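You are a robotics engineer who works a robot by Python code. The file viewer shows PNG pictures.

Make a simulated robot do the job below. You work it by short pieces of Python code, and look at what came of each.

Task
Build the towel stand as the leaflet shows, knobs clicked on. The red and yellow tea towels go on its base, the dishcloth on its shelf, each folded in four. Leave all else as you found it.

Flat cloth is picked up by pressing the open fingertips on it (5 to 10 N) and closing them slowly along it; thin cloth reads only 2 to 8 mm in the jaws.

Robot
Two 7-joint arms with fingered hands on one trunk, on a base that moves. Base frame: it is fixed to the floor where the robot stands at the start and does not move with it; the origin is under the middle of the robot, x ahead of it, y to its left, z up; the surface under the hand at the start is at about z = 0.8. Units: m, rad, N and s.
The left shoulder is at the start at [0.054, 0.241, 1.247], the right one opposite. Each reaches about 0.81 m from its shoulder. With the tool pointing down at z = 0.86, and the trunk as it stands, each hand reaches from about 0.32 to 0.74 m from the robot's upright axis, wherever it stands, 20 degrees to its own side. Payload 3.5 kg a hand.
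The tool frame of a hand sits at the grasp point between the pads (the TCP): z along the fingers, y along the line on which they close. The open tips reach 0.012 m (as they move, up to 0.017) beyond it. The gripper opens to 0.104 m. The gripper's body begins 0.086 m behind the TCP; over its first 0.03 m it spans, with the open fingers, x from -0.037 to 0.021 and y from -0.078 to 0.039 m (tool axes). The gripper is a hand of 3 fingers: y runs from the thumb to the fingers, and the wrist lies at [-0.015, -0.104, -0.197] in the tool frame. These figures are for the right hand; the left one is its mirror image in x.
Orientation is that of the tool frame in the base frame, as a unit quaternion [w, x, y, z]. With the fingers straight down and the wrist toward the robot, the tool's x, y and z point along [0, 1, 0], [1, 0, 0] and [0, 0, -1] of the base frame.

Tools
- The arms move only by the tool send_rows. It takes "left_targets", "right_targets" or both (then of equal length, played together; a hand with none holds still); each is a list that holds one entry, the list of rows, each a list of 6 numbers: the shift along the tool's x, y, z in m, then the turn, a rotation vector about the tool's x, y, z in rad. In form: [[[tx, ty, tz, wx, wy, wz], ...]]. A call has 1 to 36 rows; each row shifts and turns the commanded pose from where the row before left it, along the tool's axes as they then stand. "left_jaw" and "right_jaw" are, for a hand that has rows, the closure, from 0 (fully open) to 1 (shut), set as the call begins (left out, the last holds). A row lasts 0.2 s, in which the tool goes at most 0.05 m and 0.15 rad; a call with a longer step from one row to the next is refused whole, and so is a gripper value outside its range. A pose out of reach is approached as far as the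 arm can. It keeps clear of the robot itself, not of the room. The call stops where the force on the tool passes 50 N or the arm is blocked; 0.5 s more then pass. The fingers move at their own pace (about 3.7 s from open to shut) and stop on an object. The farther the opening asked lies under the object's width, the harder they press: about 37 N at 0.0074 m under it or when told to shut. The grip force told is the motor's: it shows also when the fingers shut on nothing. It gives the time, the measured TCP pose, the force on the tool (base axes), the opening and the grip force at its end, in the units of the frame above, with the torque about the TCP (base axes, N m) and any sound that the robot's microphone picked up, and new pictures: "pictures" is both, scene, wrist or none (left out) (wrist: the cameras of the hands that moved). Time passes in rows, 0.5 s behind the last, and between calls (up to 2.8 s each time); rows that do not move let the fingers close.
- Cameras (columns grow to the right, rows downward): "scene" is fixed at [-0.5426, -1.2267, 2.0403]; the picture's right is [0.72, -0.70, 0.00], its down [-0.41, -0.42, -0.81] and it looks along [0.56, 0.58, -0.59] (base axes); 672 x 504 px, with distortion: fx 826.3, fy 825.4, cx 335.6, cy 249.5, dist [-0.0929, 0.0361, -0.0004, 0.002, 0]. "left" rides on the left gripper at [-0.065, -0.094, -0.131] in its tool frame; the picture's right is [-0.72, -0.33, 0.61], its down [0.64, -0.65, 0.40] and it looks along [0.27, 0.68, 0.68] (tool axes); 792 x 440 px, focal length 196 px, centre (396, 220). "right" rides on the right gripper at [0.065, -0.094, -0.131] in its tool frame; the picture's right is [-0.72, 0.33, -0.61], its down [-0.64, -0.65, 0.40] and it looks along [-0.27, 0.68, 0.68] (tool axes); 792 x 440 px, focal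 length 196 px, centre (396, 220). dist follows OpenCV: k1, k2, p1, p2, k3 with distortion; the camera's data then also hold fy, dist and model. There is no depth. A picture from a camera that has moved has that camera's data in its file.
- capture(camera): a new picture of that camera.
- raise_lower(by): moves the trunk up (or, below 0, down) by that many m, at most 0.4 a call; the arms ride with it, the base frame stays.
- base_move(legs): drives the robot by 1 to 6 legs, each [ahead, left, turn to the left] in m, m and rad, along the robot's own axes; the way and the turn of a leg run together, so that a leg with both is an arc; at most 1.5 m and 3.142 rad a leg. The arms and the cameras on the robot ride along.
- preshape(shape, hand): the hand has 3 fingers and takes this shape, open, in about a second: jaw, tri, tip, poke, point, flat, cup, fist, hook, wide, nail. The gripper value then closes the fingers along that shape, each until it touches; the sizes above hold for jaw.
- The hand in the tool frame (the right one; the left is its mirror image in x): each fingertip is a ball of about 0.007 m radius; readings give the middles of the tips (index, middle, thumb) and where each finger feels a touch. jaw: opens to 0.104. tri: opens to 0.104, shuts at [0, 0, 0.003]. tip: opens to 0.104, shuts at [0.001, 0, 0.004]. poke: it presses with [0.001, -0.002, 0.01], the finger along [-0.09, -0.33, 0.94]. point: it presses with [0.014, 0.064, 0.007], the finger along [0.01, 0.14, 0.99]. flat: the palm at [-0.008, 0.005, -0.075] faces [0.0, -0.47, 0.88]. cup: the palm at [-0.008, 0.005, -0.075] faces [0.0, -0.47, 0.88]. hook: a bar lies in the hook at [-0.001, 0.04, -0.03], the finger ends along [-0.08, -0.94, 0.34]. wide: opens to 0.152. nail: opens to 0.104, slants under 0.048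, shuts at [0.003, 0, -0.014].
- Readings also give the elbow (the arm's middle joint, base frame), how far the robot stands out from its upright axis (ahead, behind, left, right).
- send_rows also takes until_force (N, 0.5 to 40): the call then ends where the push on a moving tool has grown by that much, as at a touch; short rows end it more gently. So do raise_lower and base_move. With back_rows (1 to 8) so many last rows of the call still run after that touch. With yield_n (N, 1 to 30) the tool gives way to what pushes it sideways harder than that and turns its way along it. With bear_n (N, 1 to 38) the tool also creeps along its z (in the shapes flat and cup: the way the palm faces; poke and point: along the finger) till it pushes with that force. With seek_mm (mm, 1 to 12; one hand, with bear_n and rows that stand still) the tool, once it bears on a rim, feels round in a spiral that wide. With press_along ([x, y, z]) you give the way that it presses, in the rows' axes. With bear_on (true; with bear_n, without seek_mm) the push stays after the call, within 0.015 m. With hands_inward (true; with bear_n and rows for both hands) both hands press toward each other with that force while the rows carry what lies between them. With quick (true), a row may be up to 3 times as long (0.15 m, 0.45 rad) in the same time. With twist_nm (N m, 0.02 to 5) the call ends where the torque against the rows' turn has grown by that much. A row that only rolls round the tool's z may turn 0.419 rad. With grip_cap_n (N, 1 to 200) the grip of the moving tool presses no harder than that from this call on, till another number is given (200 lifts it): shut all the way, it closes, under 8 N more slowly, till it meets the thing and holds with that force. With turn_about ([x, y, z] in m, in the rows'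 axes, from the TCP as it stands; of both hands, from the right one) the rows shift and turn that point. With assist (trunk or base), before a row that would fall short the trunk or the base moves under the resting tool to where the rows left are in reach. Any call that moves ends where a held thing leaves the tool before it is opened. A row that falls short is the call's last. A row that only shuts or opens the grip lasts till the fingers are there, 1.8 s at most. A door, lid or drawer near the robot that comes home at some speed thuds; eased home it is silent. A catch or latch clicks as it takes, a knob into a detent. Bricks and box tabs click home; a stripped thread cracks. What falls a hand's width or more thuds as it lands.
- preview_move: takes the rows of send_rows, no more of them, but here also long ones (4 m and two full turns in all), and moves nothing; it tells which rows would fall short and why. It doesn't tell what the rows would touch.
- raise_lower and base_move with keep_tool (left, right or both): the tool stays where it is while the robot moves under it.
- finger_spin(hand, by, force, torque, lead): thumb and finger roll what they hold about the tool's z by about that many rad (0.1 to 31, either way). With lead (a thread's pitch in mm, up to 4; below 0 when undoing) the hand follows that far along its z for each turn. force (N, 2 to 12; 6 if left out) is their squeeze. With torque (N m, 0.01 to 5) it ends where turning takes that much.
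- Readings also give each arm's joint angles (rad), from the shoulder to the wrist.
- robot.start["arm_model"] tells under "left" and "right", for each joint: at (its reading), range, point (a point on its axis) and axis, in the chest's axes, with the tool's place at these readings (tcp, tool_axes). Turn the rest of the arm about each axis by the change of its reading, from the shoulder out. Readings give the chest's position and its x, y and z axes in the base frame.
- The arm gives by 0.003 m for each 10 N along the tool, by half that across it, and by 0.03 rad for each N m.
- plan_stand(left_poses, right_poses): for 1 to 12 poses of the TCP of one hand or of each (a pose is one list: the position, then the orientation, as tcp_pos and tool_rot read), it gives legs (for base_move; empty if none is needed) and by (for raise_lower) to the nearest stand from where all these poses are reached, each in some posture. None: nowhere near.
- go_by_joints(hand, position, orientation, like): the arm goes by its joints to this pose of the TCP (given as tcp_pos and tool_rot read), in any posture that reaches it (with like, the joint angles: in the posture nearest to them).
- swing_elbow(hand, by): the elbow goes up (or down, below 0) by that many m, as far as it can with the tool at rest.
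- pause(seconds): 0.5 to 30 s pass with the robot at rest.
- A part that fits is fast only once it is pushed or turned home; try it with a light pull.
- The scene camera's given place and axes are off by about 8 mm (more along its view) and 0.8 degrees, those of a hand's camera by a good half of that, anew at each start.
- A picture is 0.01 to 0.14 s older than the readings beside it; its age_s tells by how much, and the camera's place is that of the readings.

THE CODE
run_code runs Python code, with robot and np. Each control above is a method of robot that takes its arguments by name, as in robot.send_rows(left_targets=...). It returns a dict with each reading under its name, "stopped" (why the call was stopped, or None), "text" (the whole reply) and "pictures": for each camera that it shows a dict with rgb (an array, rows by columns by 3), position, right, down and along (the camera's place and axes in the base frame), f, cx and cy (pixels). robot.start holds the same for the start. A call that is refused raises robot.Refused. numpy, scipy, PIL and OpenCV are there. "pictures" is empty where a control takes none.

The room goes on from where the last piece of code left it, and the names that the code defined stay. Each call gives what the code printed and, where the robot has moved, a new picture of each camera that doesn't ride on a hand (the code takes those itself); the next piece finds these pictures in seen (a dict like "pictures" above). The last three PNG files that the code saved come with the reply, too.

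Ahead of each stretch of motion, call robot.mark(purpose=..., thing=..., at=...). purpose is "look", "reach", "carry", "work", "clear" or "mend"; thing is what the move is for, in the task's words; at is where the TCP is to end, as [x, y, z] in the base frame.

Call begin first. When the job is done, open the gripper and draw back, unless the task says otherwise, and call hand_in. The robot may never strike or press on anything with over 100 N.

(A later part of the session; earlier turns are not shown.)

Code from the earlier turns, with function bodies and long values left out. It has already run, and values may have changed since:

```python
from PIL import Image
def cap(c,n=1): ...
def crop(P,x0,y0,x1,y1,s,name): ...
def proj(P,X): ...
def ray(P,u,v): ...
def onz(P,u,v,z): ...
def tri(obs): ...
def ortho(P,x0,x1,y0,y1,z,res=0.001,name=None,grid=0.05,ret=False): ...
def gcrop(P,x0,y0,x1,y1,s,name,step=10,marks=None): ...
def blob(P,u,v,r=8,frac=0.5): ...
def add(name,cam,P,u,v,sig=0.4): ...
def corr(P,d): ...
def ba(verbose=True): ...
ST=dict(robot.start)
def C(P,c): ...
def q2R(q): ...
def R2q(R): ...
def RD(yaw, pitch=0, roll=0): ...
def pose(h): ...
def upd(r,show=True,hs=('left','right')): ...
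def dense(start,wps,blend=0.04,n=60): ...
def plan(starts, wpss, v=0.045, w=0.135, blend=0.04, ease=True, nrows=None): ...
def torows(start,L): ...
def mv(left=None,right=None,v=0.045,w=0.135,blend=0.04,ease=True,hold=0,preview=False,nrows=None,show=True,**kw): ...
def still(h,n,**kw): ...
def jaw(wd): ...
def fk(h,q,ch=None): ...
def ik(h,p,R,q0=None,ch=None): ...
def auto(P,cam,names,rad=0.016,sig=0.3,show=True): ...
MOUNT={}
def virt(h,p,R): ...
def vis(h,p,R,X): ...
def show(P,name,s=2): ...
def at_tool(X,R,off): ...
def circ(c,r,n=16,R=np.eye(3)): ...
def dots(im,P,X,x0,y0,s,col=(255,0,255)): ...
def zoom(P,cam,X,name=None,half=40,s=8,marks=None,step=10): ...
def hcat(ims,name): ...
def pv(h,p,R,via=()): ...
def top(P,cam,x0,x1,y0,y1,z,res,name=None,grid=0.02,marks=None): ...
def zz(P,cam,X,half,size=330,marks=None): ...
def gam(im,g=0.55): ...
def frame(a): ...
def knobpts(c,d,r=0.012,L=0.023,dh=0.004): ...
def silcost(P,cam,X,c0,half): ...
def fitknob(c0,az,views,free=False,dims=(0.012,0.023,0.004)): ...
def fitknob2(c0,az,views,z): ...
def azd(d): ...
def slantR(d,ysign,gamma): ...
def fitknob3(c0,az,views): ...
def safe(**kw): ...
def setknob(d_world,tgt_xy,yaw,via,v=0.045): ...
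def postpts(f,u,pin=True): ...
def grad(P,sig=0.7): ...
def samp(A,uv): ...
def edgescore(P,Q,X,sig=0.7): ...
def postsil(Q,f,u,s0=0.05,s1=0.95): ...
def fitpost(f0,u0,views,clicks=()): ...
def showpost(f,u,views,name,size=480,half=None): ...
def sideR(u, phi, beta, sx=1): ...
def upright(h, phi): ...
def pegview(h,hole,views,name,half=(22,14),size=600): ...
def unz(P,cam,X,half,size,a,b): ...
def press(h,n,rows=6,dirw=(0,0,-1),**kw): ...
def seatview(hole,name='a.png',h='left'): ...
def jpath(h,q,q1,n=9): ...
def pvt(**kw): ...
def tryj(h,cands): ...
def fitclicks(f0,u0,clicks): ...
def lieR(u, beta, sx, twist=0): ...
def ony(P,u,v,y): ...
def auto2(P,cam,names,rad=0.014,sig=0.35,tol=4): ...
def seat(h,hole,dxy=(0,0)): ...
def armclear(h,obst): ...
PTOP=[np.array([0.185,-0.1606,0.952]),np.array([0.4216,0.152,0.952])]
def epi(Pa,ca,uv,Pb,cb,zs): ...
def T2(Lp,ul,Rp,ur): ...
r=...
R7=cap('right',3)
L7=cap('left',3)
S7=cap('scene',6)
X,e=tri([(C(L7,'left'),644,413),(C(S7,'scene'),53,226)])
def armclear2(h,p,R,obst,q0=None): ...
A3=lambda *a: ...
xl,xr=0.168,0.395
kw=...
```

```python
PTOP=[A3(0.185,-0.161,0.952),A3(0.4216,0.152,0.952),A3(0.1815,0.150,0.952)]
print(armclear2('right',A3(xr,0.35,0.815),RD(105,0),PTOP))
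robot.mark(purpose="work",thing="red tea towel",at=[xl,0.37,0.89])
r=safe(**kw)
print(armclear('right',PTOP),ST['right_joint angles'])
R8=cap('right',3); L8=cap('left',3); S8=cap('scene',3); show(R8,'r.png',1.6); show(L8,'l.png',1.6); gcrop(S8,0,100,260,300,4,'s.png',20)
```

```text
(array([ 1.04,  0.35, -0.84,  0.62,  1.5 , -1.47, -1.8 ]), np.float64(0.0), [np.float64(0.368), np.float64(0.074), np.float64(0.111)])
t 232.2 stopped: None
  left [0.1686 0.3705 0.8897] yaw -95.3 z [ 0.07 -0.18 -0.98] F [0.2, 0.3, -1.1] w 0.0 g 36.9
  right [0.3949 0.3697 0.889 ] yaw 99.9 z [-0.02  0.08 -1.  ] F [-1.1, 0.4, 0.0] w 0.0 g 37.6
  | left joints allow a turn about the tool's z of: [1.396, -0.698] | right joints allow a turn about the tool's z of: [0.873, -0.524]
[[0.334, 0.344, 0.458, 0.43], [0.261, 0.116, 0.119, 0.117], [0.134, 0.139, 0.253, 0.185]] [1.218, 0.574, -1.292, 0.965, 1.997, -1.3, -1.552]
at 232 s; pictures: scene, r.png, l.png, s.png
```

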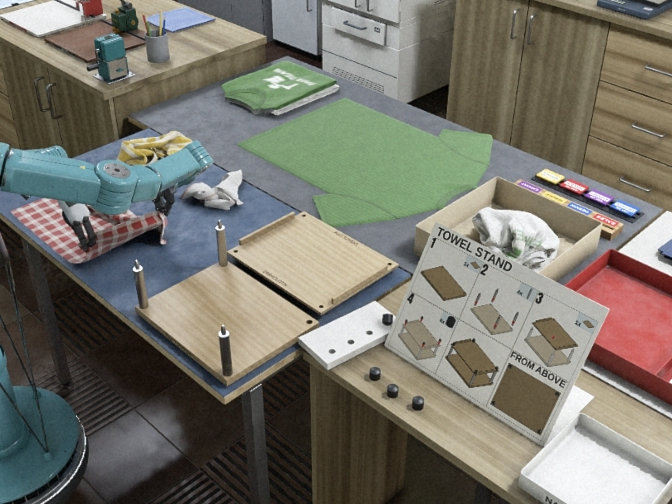

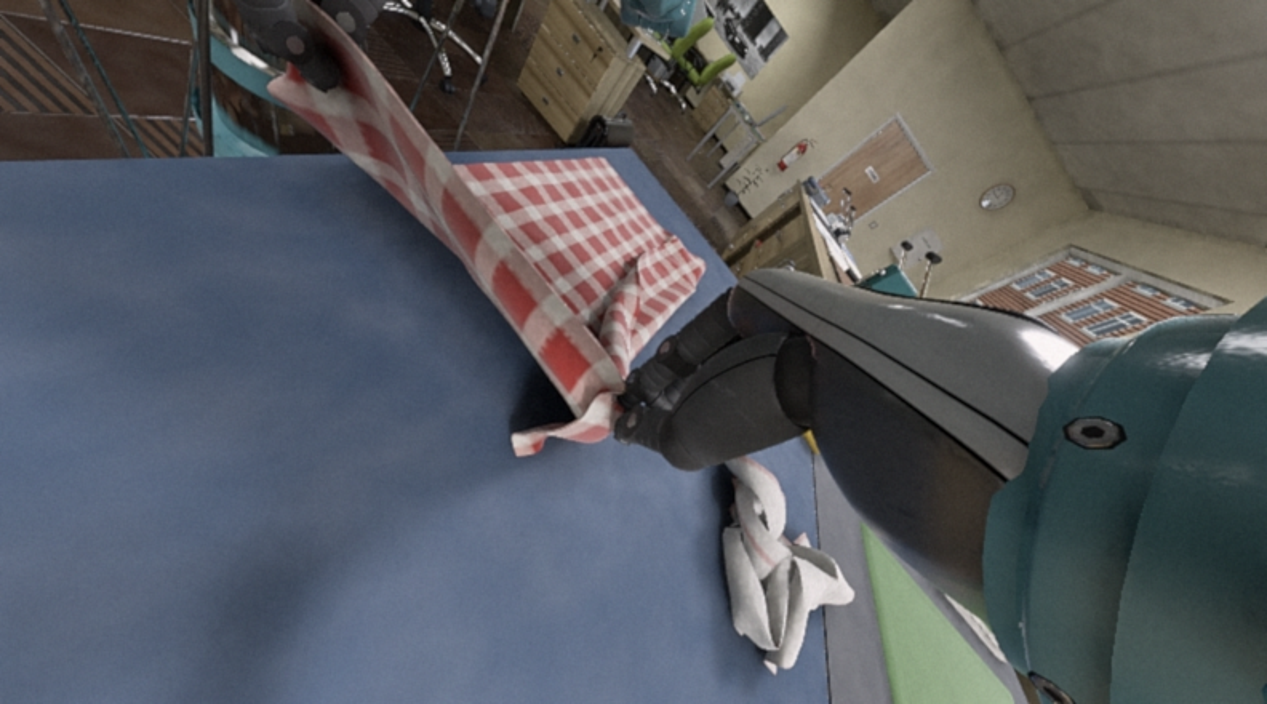

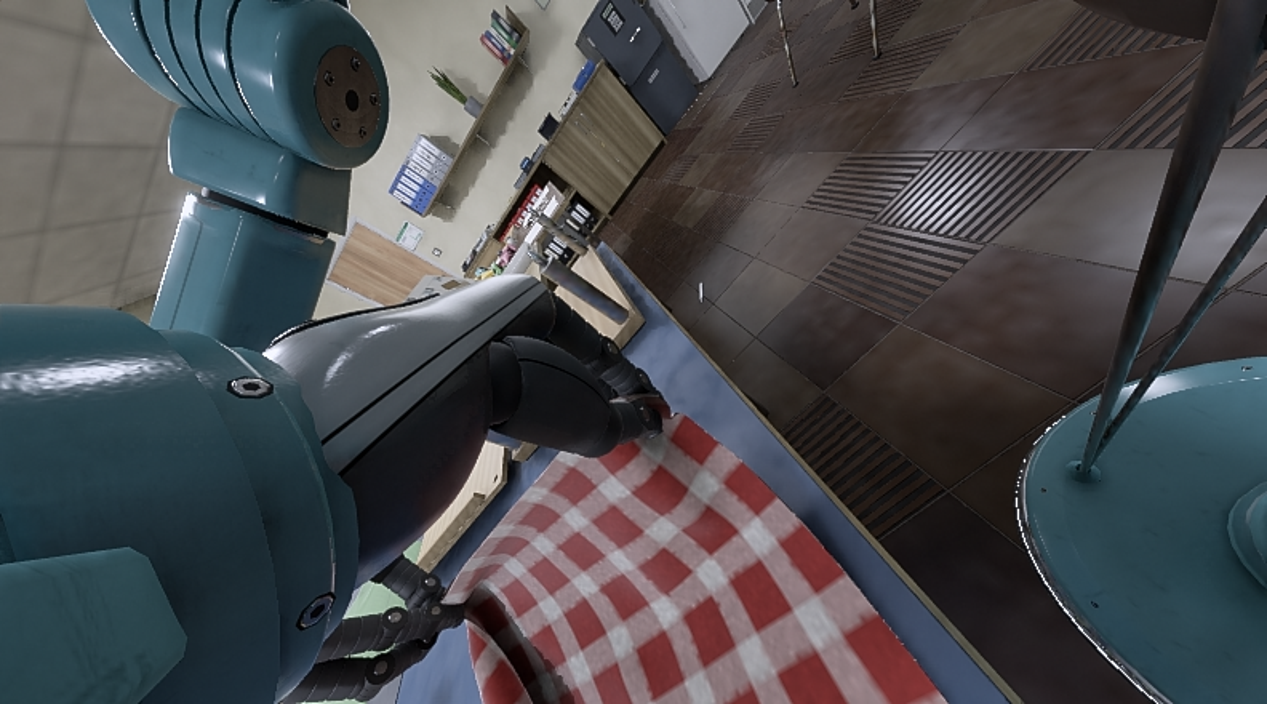

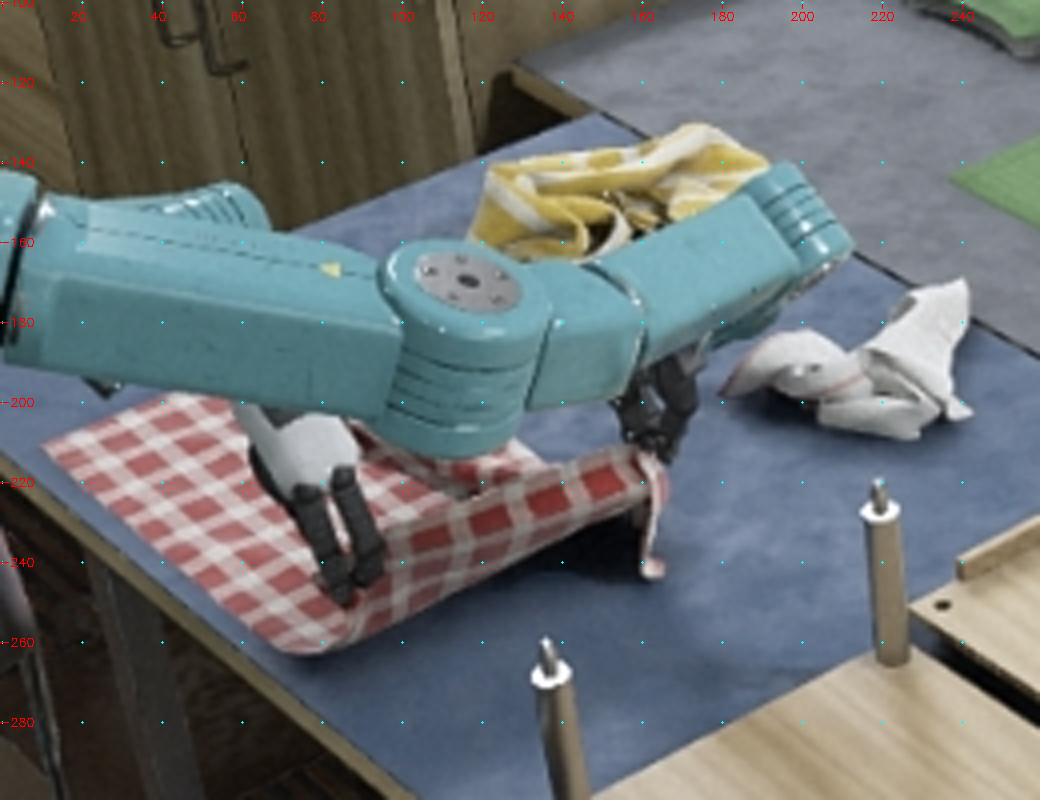

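```python
kw=dict(left=[(A3(xl,0.345,0.865),RD(-95,10,5)),(A3(xl,0.312,0.822),RD(-95,15,5))],
        right=[(A3(xr,0.345,0.885),RD(100,-5,-35)),(A3(xr-0.003,0.33,0.826),RD(100,-5,-35))],v=0.025)
print(pvt(**kw)); print(armclear2('right',*kw['right'][-1],PTOP))
r=safe(**kw)
R9=cap('right',3); S9=cap('scene',3); show(R9,'r.png',1.6); gcrop(S9,0,100,260,300,4,'s.png',20)
```

```text
9: every row is in reach
(array([ 0.9 ,  0.9 , -1.26,  1.49,  1.72, -0.58, -1.78]), np.float64(0.0), [np.float64(0.268), np.float64(0.1), np.float64(0.059)])
t 234.6 stopped: None
  left [0.1675 0.3115 0.8221] yaw -94.8 z [ 0.06 -0.26 -0.96] F [1.3, 0.6, -1.3] w 0.0 g 36.9
  right [0.3927 0.3295 0.8263] yaw 100.1 z [ 0.58  0.04 -0.81] F [-1.8, 0.2, 1.3] w 0.0 g 36.8
  | left joints allow a turn about the tool's z of: [0.698, -0.524] | right joints allow a turn about the tool's z of: [0.524, -2.967]
at 235 s; pictures: scene, r.png, s.png
```

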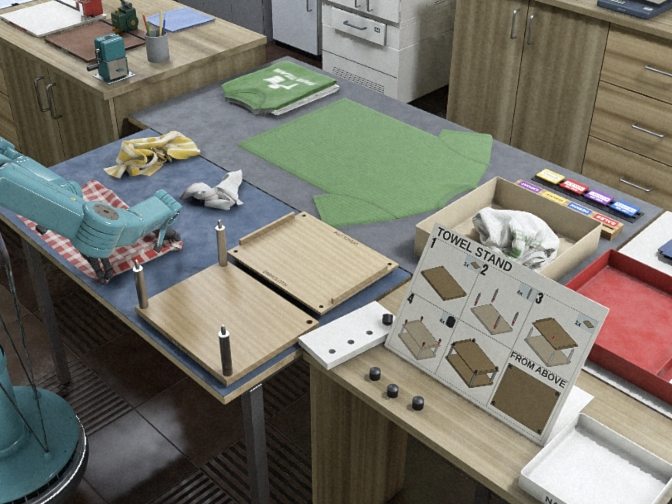

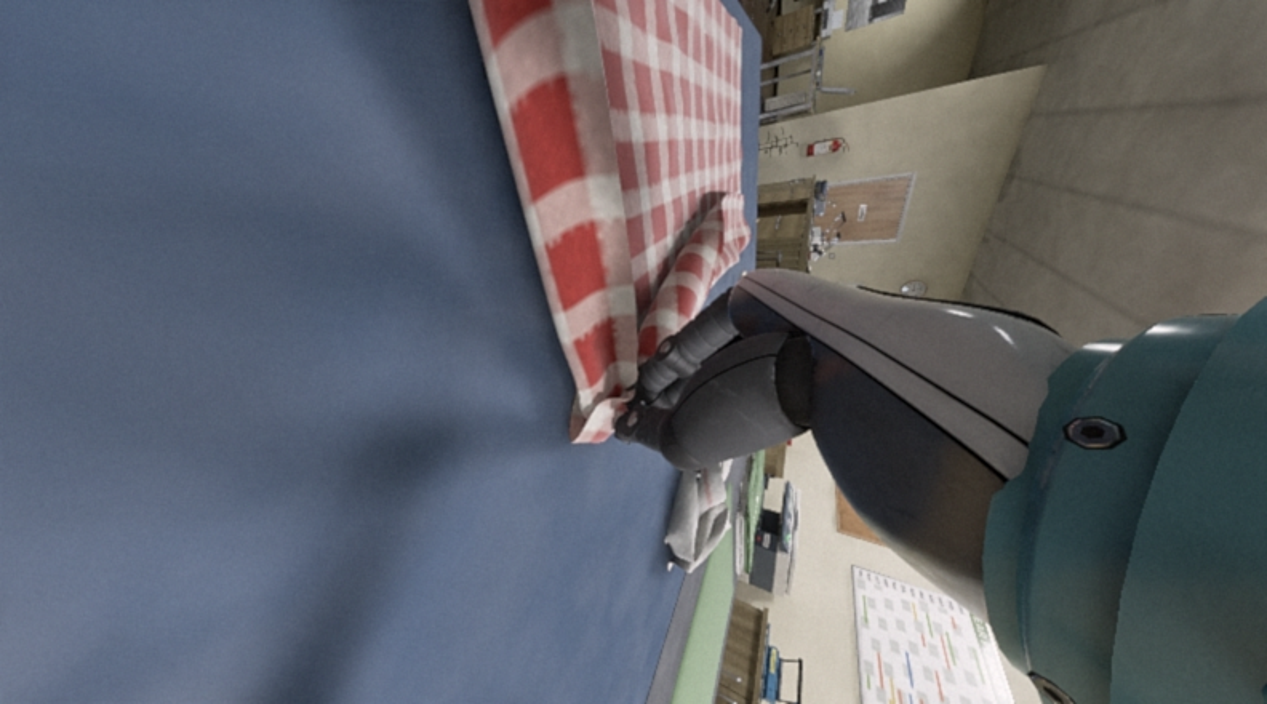

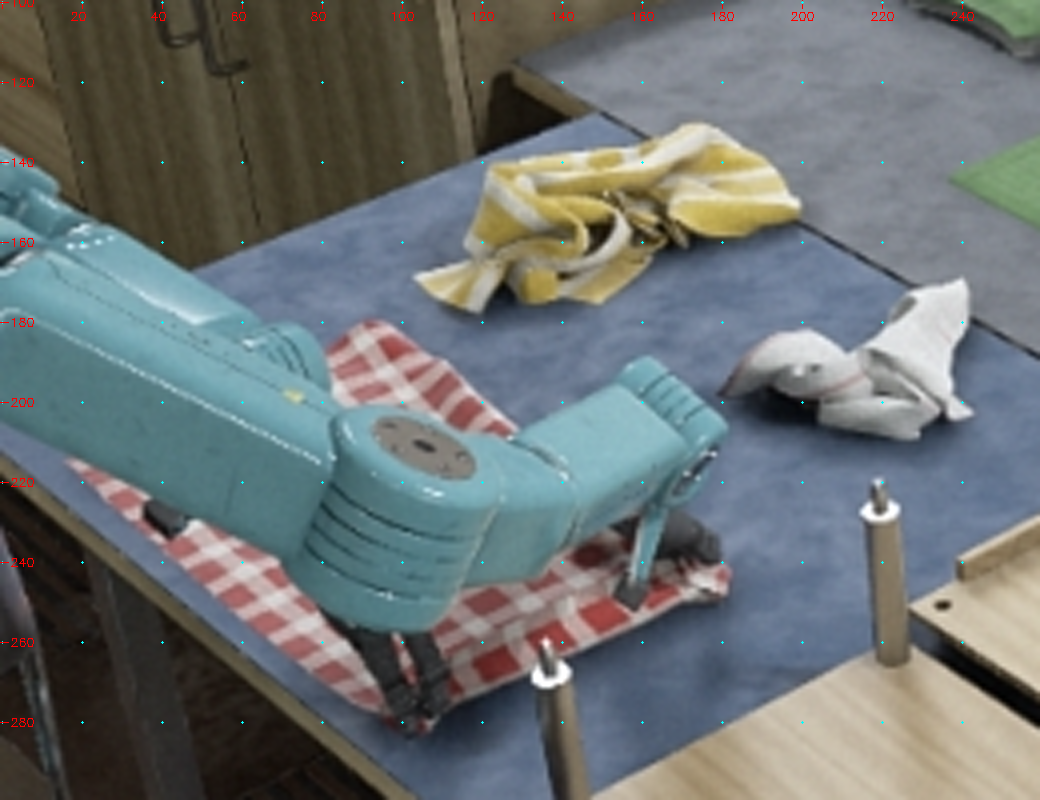

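```python
robot.mark(purpose="clear",thing="red tea towel",at=[xl,0.28,0.87])
r=still('both',1,left_jaw=jaw(0.03),right_jaw=jaw(0.03))
robot.mark(purpose="reach",thing="red tea towel",at=[0.18,0.55,0.95])
kw=dict(left=[(A3(xl,0.285,0.835),RD(-95,15,5)),(A3(xl,0.30,0.90),RD(-95,10,5)),(A3(0.18,0.55,0.96),RD(-90,0,0))],
        right=[(A3(xr,0.305,0.84),RD(100,-5,-35)),(A3(xr,0.32,0.90),RD(100,-5,-25)),(A3(0.40,0.55,0.96),RD(90,0,-10))],v=0.04,blend=0.02)
print(pvt(**kw))
r=safe(**kw)
R10=cap('right',6); L10=cap('left',6); S10=cap('scene',3)
def tv(Lp,Rp,x0,x1,y0,y1,z=0.804,res=0.0008,name='t.png',grid=0.05,marks=None):
    a=top(Lp,'left',x0,x1,y0,y1,z,res,None,grid,marks); b=top(Rp,'right',x0,x1,y0,y1,z,res,None,grid,marks)
    Image.fromarray(np.vstack([a,b])).save(name)
tv(L10,R10,0.10,0.52,0.22,0.90,res=0.0007); show(R10,'r.png',1.6); show(L10,'l.png',1.6)
```

```text
t 236.0 stopped: None
  left [0.1679 0.3117 0.8222] yaw -94.8 z [ 0.06 -0.26 -0.96] F [0.4, 0.6, -1.2] w 0.0312 g 0.1
  right [0.3927 0.3297 0.8262] yaw 100.1 z [ 0.58  0.03 -0.82] F [-1.3, 0.2, 0.9] w 0.0306 g 0.1
  | left_mean force: [0.88, 0.46, -1.18] | right_mean force: [-1.47, 0.07, 1.16] | left joints allow a turn about the tool's z of: [0.698, -0.524] | right joints allow a turn about the tool's z of: [0.524, -2.967]
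11: every row is in reach
t 238.8 stopped: None
  left [0.1791 0.55   0.9602] yaw -89.9 z [-0.  0. -1.] F [1.0, -0.2, -0.8] w 0.0315 g 0.1
  right [0.3994 0.5506 0.9598] yaw 90.1 z [ 0.17 -0.   -0.98] F [-0.2, 0.0, -0.1] w 0.0304 g 0.0
  | left joints allow a turn about the tool's z of: [3.316, -0.524] | right joints allow a turn about the tool's z of: [3.491, -1.047]
at 239 s; pictures: scene, t.png, r.png, l.png
```

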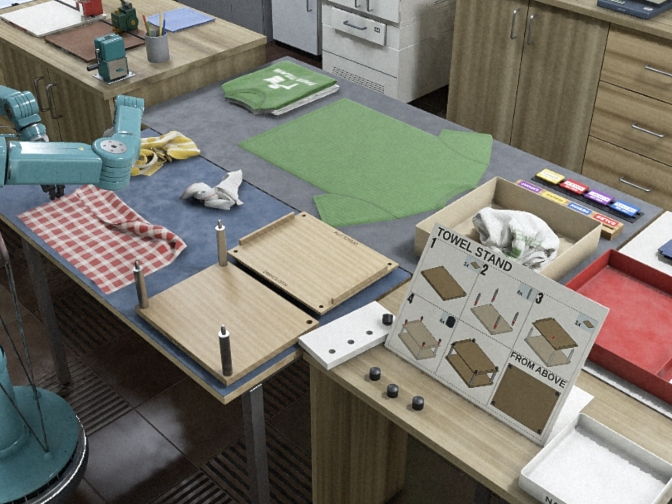

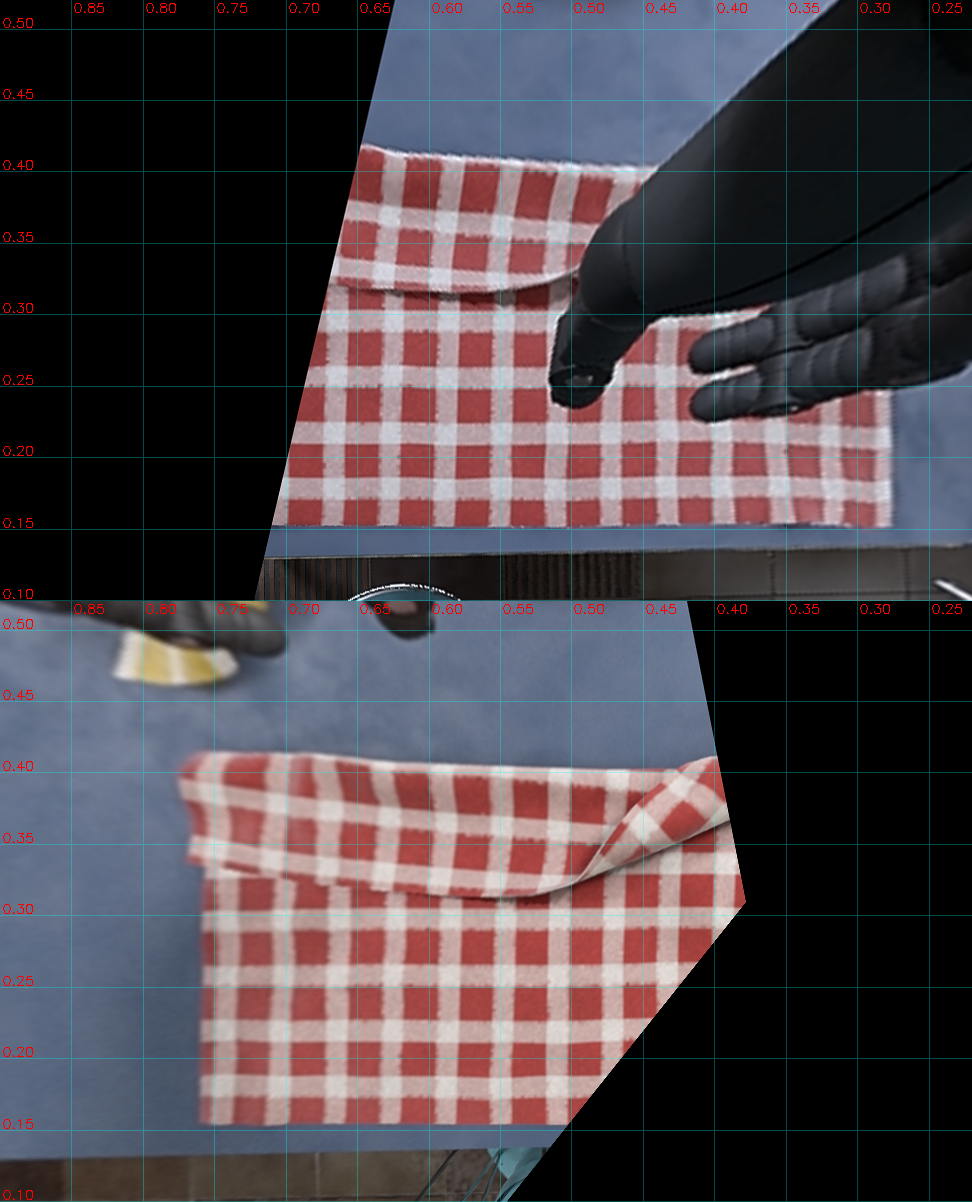

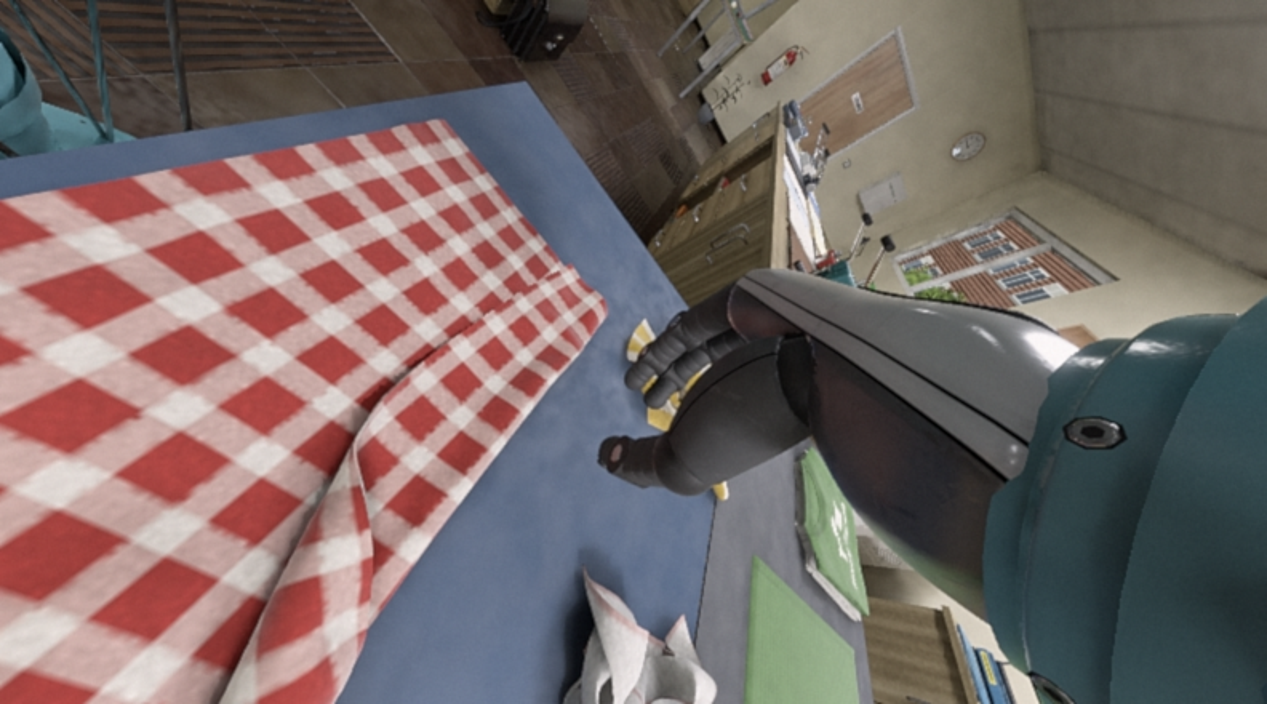

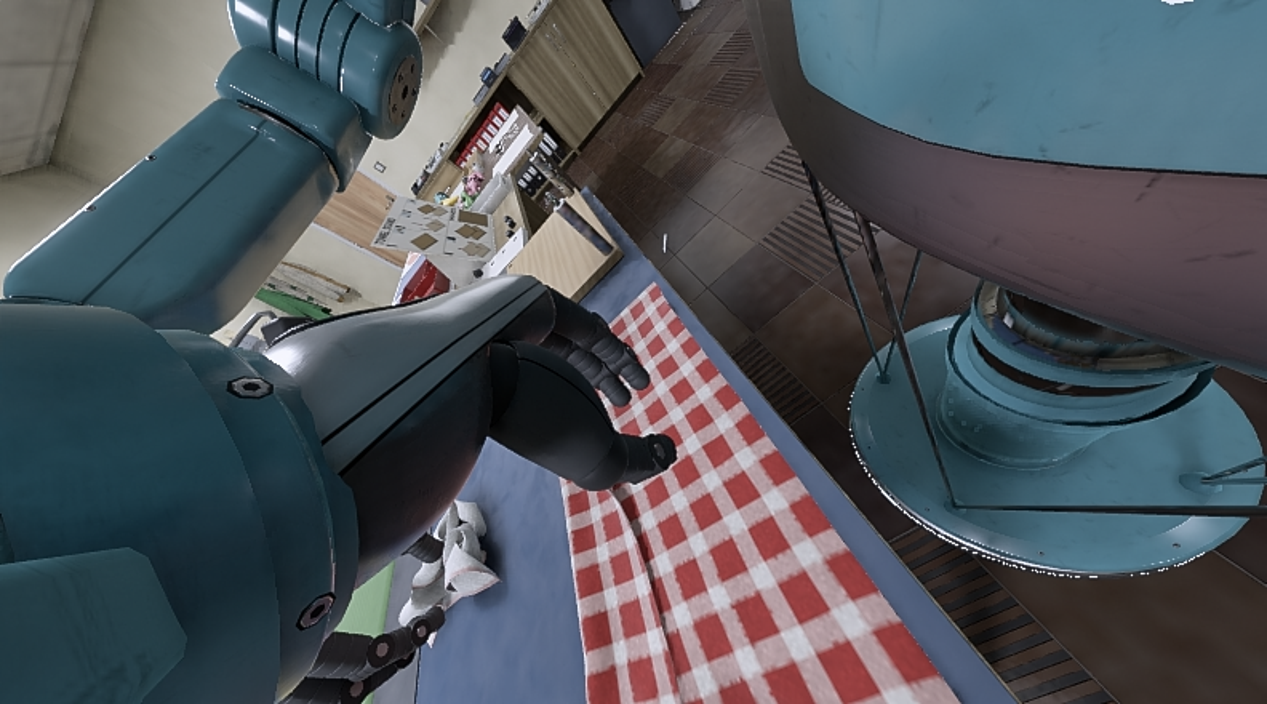

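```python
S10=cap('scene',12); R10=cap('right',12)
top(S10,'scene',0.10,0.52,0.22,0.82,0.806,0.0006,'t.png',0.05)
gcrop(R10,190,130,400,340,5,'r.png',10)
gcrop(L10,335,280,450,440,6,'l.png',10)
```

```text
at 239 s; pictures: t.png, r.png, l.png
```

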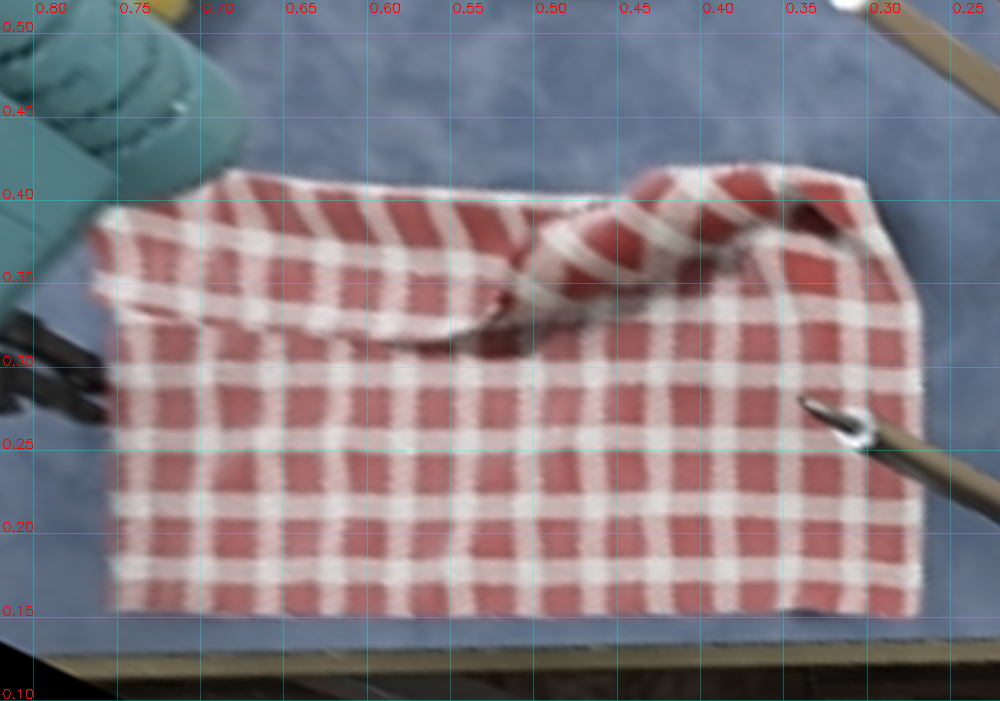

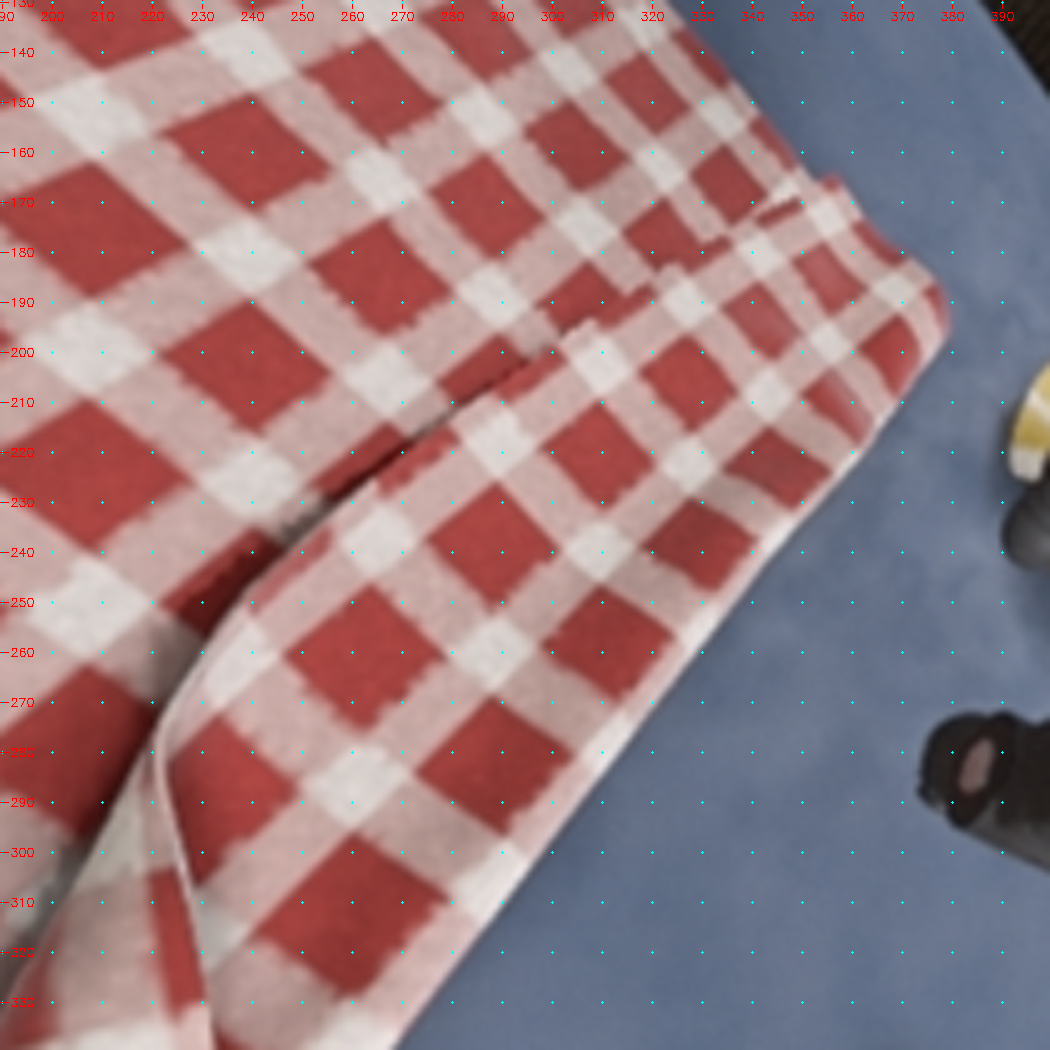

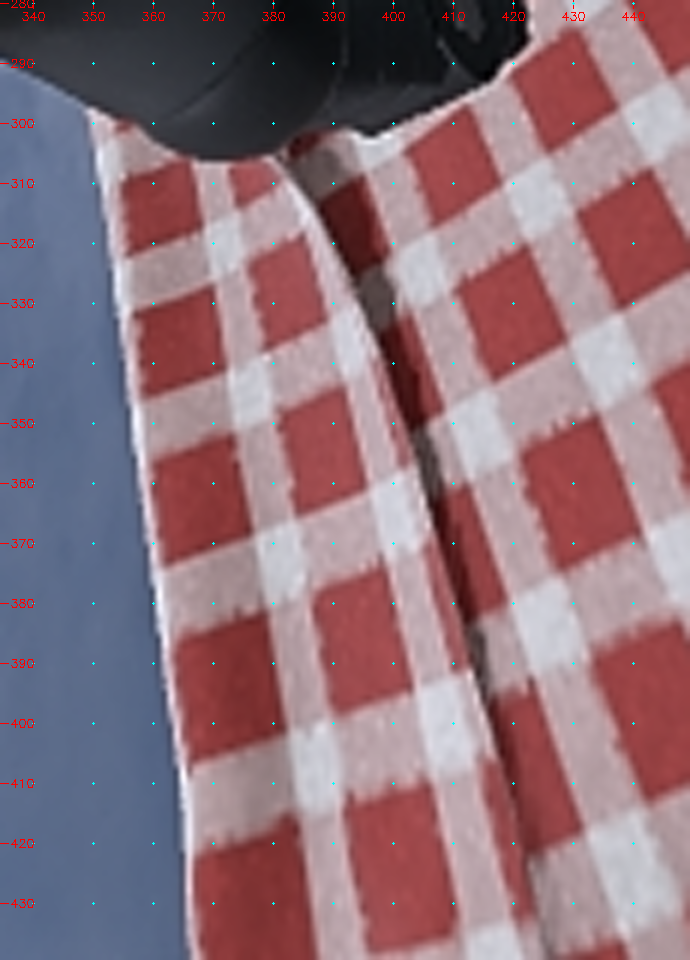

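```python
for nm,uv in dict(b5=(289,219),b6=(265,237),b7=(235,260),h7=(229,259),top=(221.5,279),h2=(226,300),h3=(231,330),h4=(231,375)).items():
    print(nm,epi(R10,'right',uv,L10,'left',[0.805,0.815,0.825,0.835,0.845]))
    print('   ',[e[2] for e in epi(R10,'right',uv,S10,'scene',[0.805,0.815,0.825,0.835,0.845])])
gcrop(S10,80,190,190,260,10,'s.png',5)
```

```text
b5 [(0.805, [0.327, 0.59], [399.1, 364.3]), (0.815, [0.327, 0.585], [394.2, 361.0]), (0.825, [0.326, 0.58], [389.1, 357.6]), (0.835, [0.326, 0.575], [383.8, 354.1]), (0.845, [0.325, 0.57], [378.5, 350.6])]
    [[100.7, 215.0], [101.0, 212.7], [101.2, 210.4], [101.4, 208.1], [101.6, 205.7]]
b6 [(0.805, [0.324, 0.553], [392.8, 336.7]), (0.815, [0.324, 0.549], [388.4, 334.3]), (0.825, [0.323, 0.546], [383.8, 331.9]), (0.835, [0.323, 0.542], [379.0, 329.3]), (0.845, [0.322, 0.539], [374.2, 326.7])]
    [[106.7, 220.7], [106.7, 218.2], [106.7, 215.7], [106.7, 213.1], [106.8, 210.6]]
b7 [(0.805, [0.321, 0.516], [387.2, 313.1]), (0.815, [0.321, 0.514], [383.2, 311.4]), (0.825, [0.32, 0.511], [379.0, 309.6]), (0.835, [0.32, 0.509], [374.7, 307.7]), (0.845, [0.32, 0.507], [370.3, 305.8])]
    [[113.0, 226.6], [112.8, 223.8], [112.6, 221.1], [112.4, 218.3], [112.2, 215.5]]
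h7 [(0.805, [0.316, 0.513], [388.7, 310.4]), (0.815, [0.316, 0.511], [384.6, 308.8]), (0.825, [0.316, 0.509], [380.4, 307.0]), (0.835, [0.316, 0.507], [376.1, 305.3]), (0.845, [0.316, 0.505], [371.6, 303.4])]
    [[112.0, 227.6], [111.8, 224.8], [111.7, 222.0], [111.5, 219.2], [111.3, 216.4]]
top [(0.805, [0.326, 0.495], [381.9, 303.5]), (0.815, [0.325, 0.494], [378.2, 302.1]), (0.825, [0.325, 0.493], [374.3, 300.6]), (0.835, [0.325, 0.491], [370.3, 299.0]), (0.845, [0.324, 0.49], [366.1, 297.4])]
    [[118.6, 228.9], [118.2, 226.0], [117.8, 223.2], [117.4, 220.3], [116.9, 217.5]]
h2 [(0.805, [0.343, 0.483], [373.6, 302.0]), (0.815, [0.342, 0.482], [370.1, 300.7]), (0.825, [0.341, 0.481], [366.6, 299.2]), (0.835, [0.34, 0.48], [362.9, 297.8]), (0.845, [0.339, 0.479], [359.0, 296.2])]
    [[126.5, 228.2], [125.9, 225.4], [125.2, 222.6], [124.5, 219.8], [123.8, 216.9]]
h3 [(0.805, [0.366, 0.465], [363.2, 299.6]), (0.815, [0.364, 0.465], [360.1, 298.3]), (0.825, [0.362, 0.465], [356.9, 297.0]), (0.835, [0.36, 0.464], [353.6, 295.7]), (0.845, [0.358, 0.464], [350.1, 294.2])]
    [[137.4, 227.6], [136.4, 224.8], [135.3, 222.0], [134.2, 219.2], [133.2, 216.4]]
h4 [(0.805, [0.394, 0.437], [351.6, 294.2]), (0.815, [0.391, 0.438], [348.9, 293.1]), (0.825, [0.388, 0.439], [346.1, 291.9]), (0.835, [0.385, 0.44], [343.2, 290.8]), (0.845, [0.382, 0.441], [340.2, 289.5])]
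    [[151.6, 227.8], [150.1, 225.0], [148.5, 222.2], [147.0, 219.4], [145.4, 216.6]]
at 239 s; pictures: s.png
```

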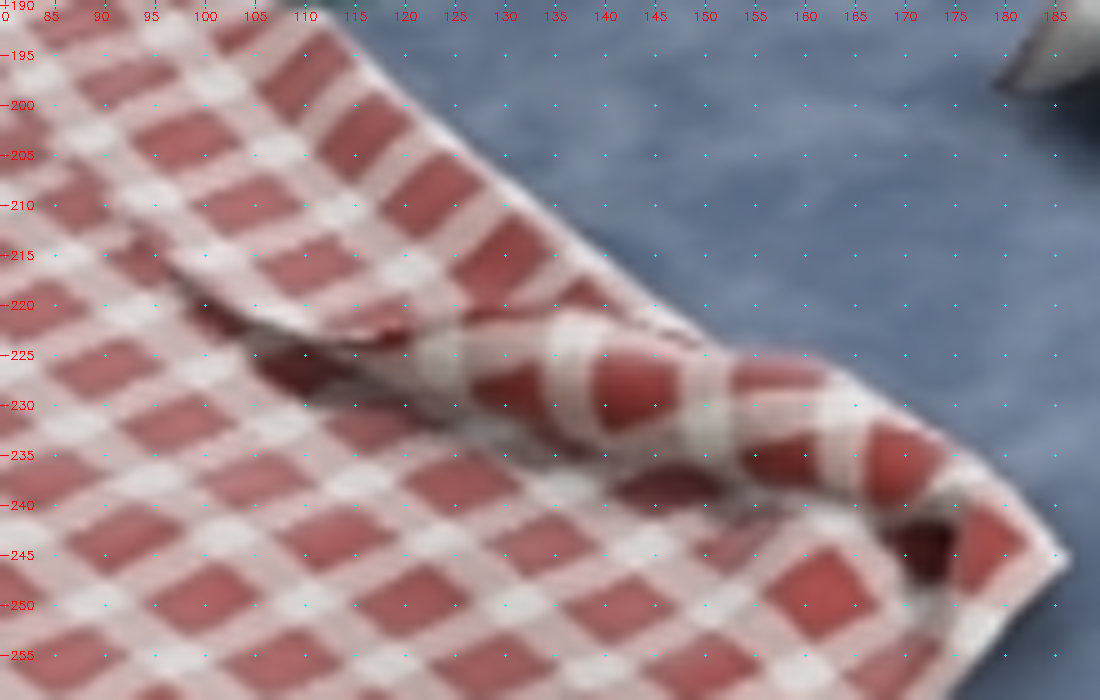

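```python
robot.mark(purpose="reach",thing="red tea towel",at=[0.343,0.476,0.820])
r=safe(right=[(A3(0.345,0.478,0.87),RD(58)),(A3(0.343,0.476,0.8205),RD(58))],v=0.035,right_jaw=jaw(0.044))
r=still('right',1,right_jaw=1.0)
print(ST['right_fingertips'])
R11=cap('right',3); gcrop(R11,260,140,480,360,5,'r.png',10)
```

```text
t 240.8 stopped: None
  right [0.3436 0.476  0.8202] yaw 58.1 z [ 0. -0. -1.] F [-0.2, -0.2, 0.9] w 0.0425 g 0.0
  | right joints allow a turn about the tool's z of: [1.396, -1.571]
t 243.6 stopped: None
  right [0.3434 0.4759 0.8204] yaw 58.1 z [ 0. -0. -1.] F [-0.4, -0.6, -0.2] w 0.0 g 37.5
  | left_mean force: [1.08, -0.77, -0.7] | right_mean force: [-0.2, 0.26, 0.75] | right joints allow a turn about the tool's z of: [1.396, -1.571]
[[0.0069, 0.0041, 0.0049], [-0.011, -0.0015, 0.004], [0.0005, -0.0023, 0.0028]]
at 244 s; pictures: scene, r.png
```

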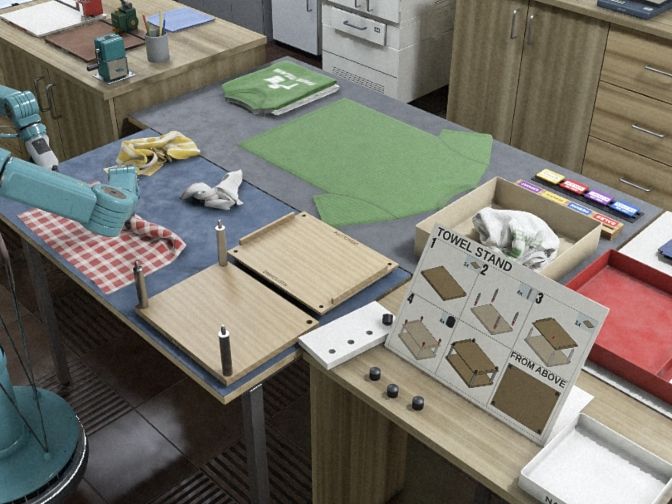

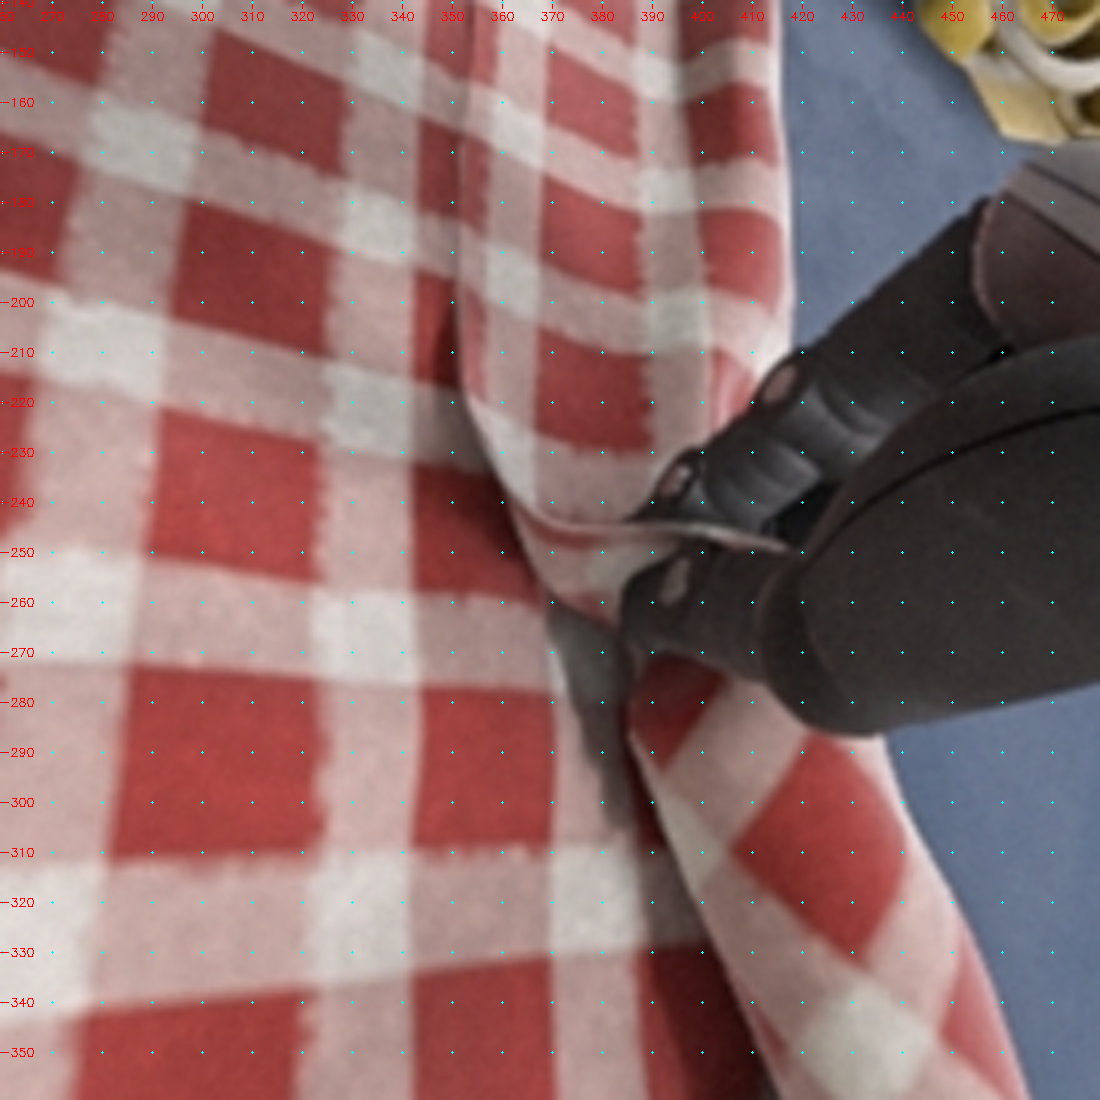

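```python
robot.mark(purpose="work",thing="red tea towel",at=[0.482,0.476,0.826])
r=safe(right=[(A3(0.385,0.478,0.875),RD(40)),(A3(0.445,0.478,0.87),RD(22,8)),(A3(0.482,0.478,0.828),RD(12,15))],v=0.035,blend=0.02)
R12=cap('right',3); S12=cap('scene',4); show(R12,'r.png',1.6); top(S12,'scene',0.10,0.56,0.22,0.86,0.806,0.0006,'t.png',0.05)
```

```text
t 246.4 stopped: None
  right [0.4819 0.4778 0.8279] yaw 11.9 z [ 0.26  0.06 -0.96] F [-0.6, 0.0, 0.8] w 0.0 g 37.1
  | right joints allow a turn about the tool's z of: [1.571, -0.524]
at 247 s; pictures: scene, r.png, t.png
```

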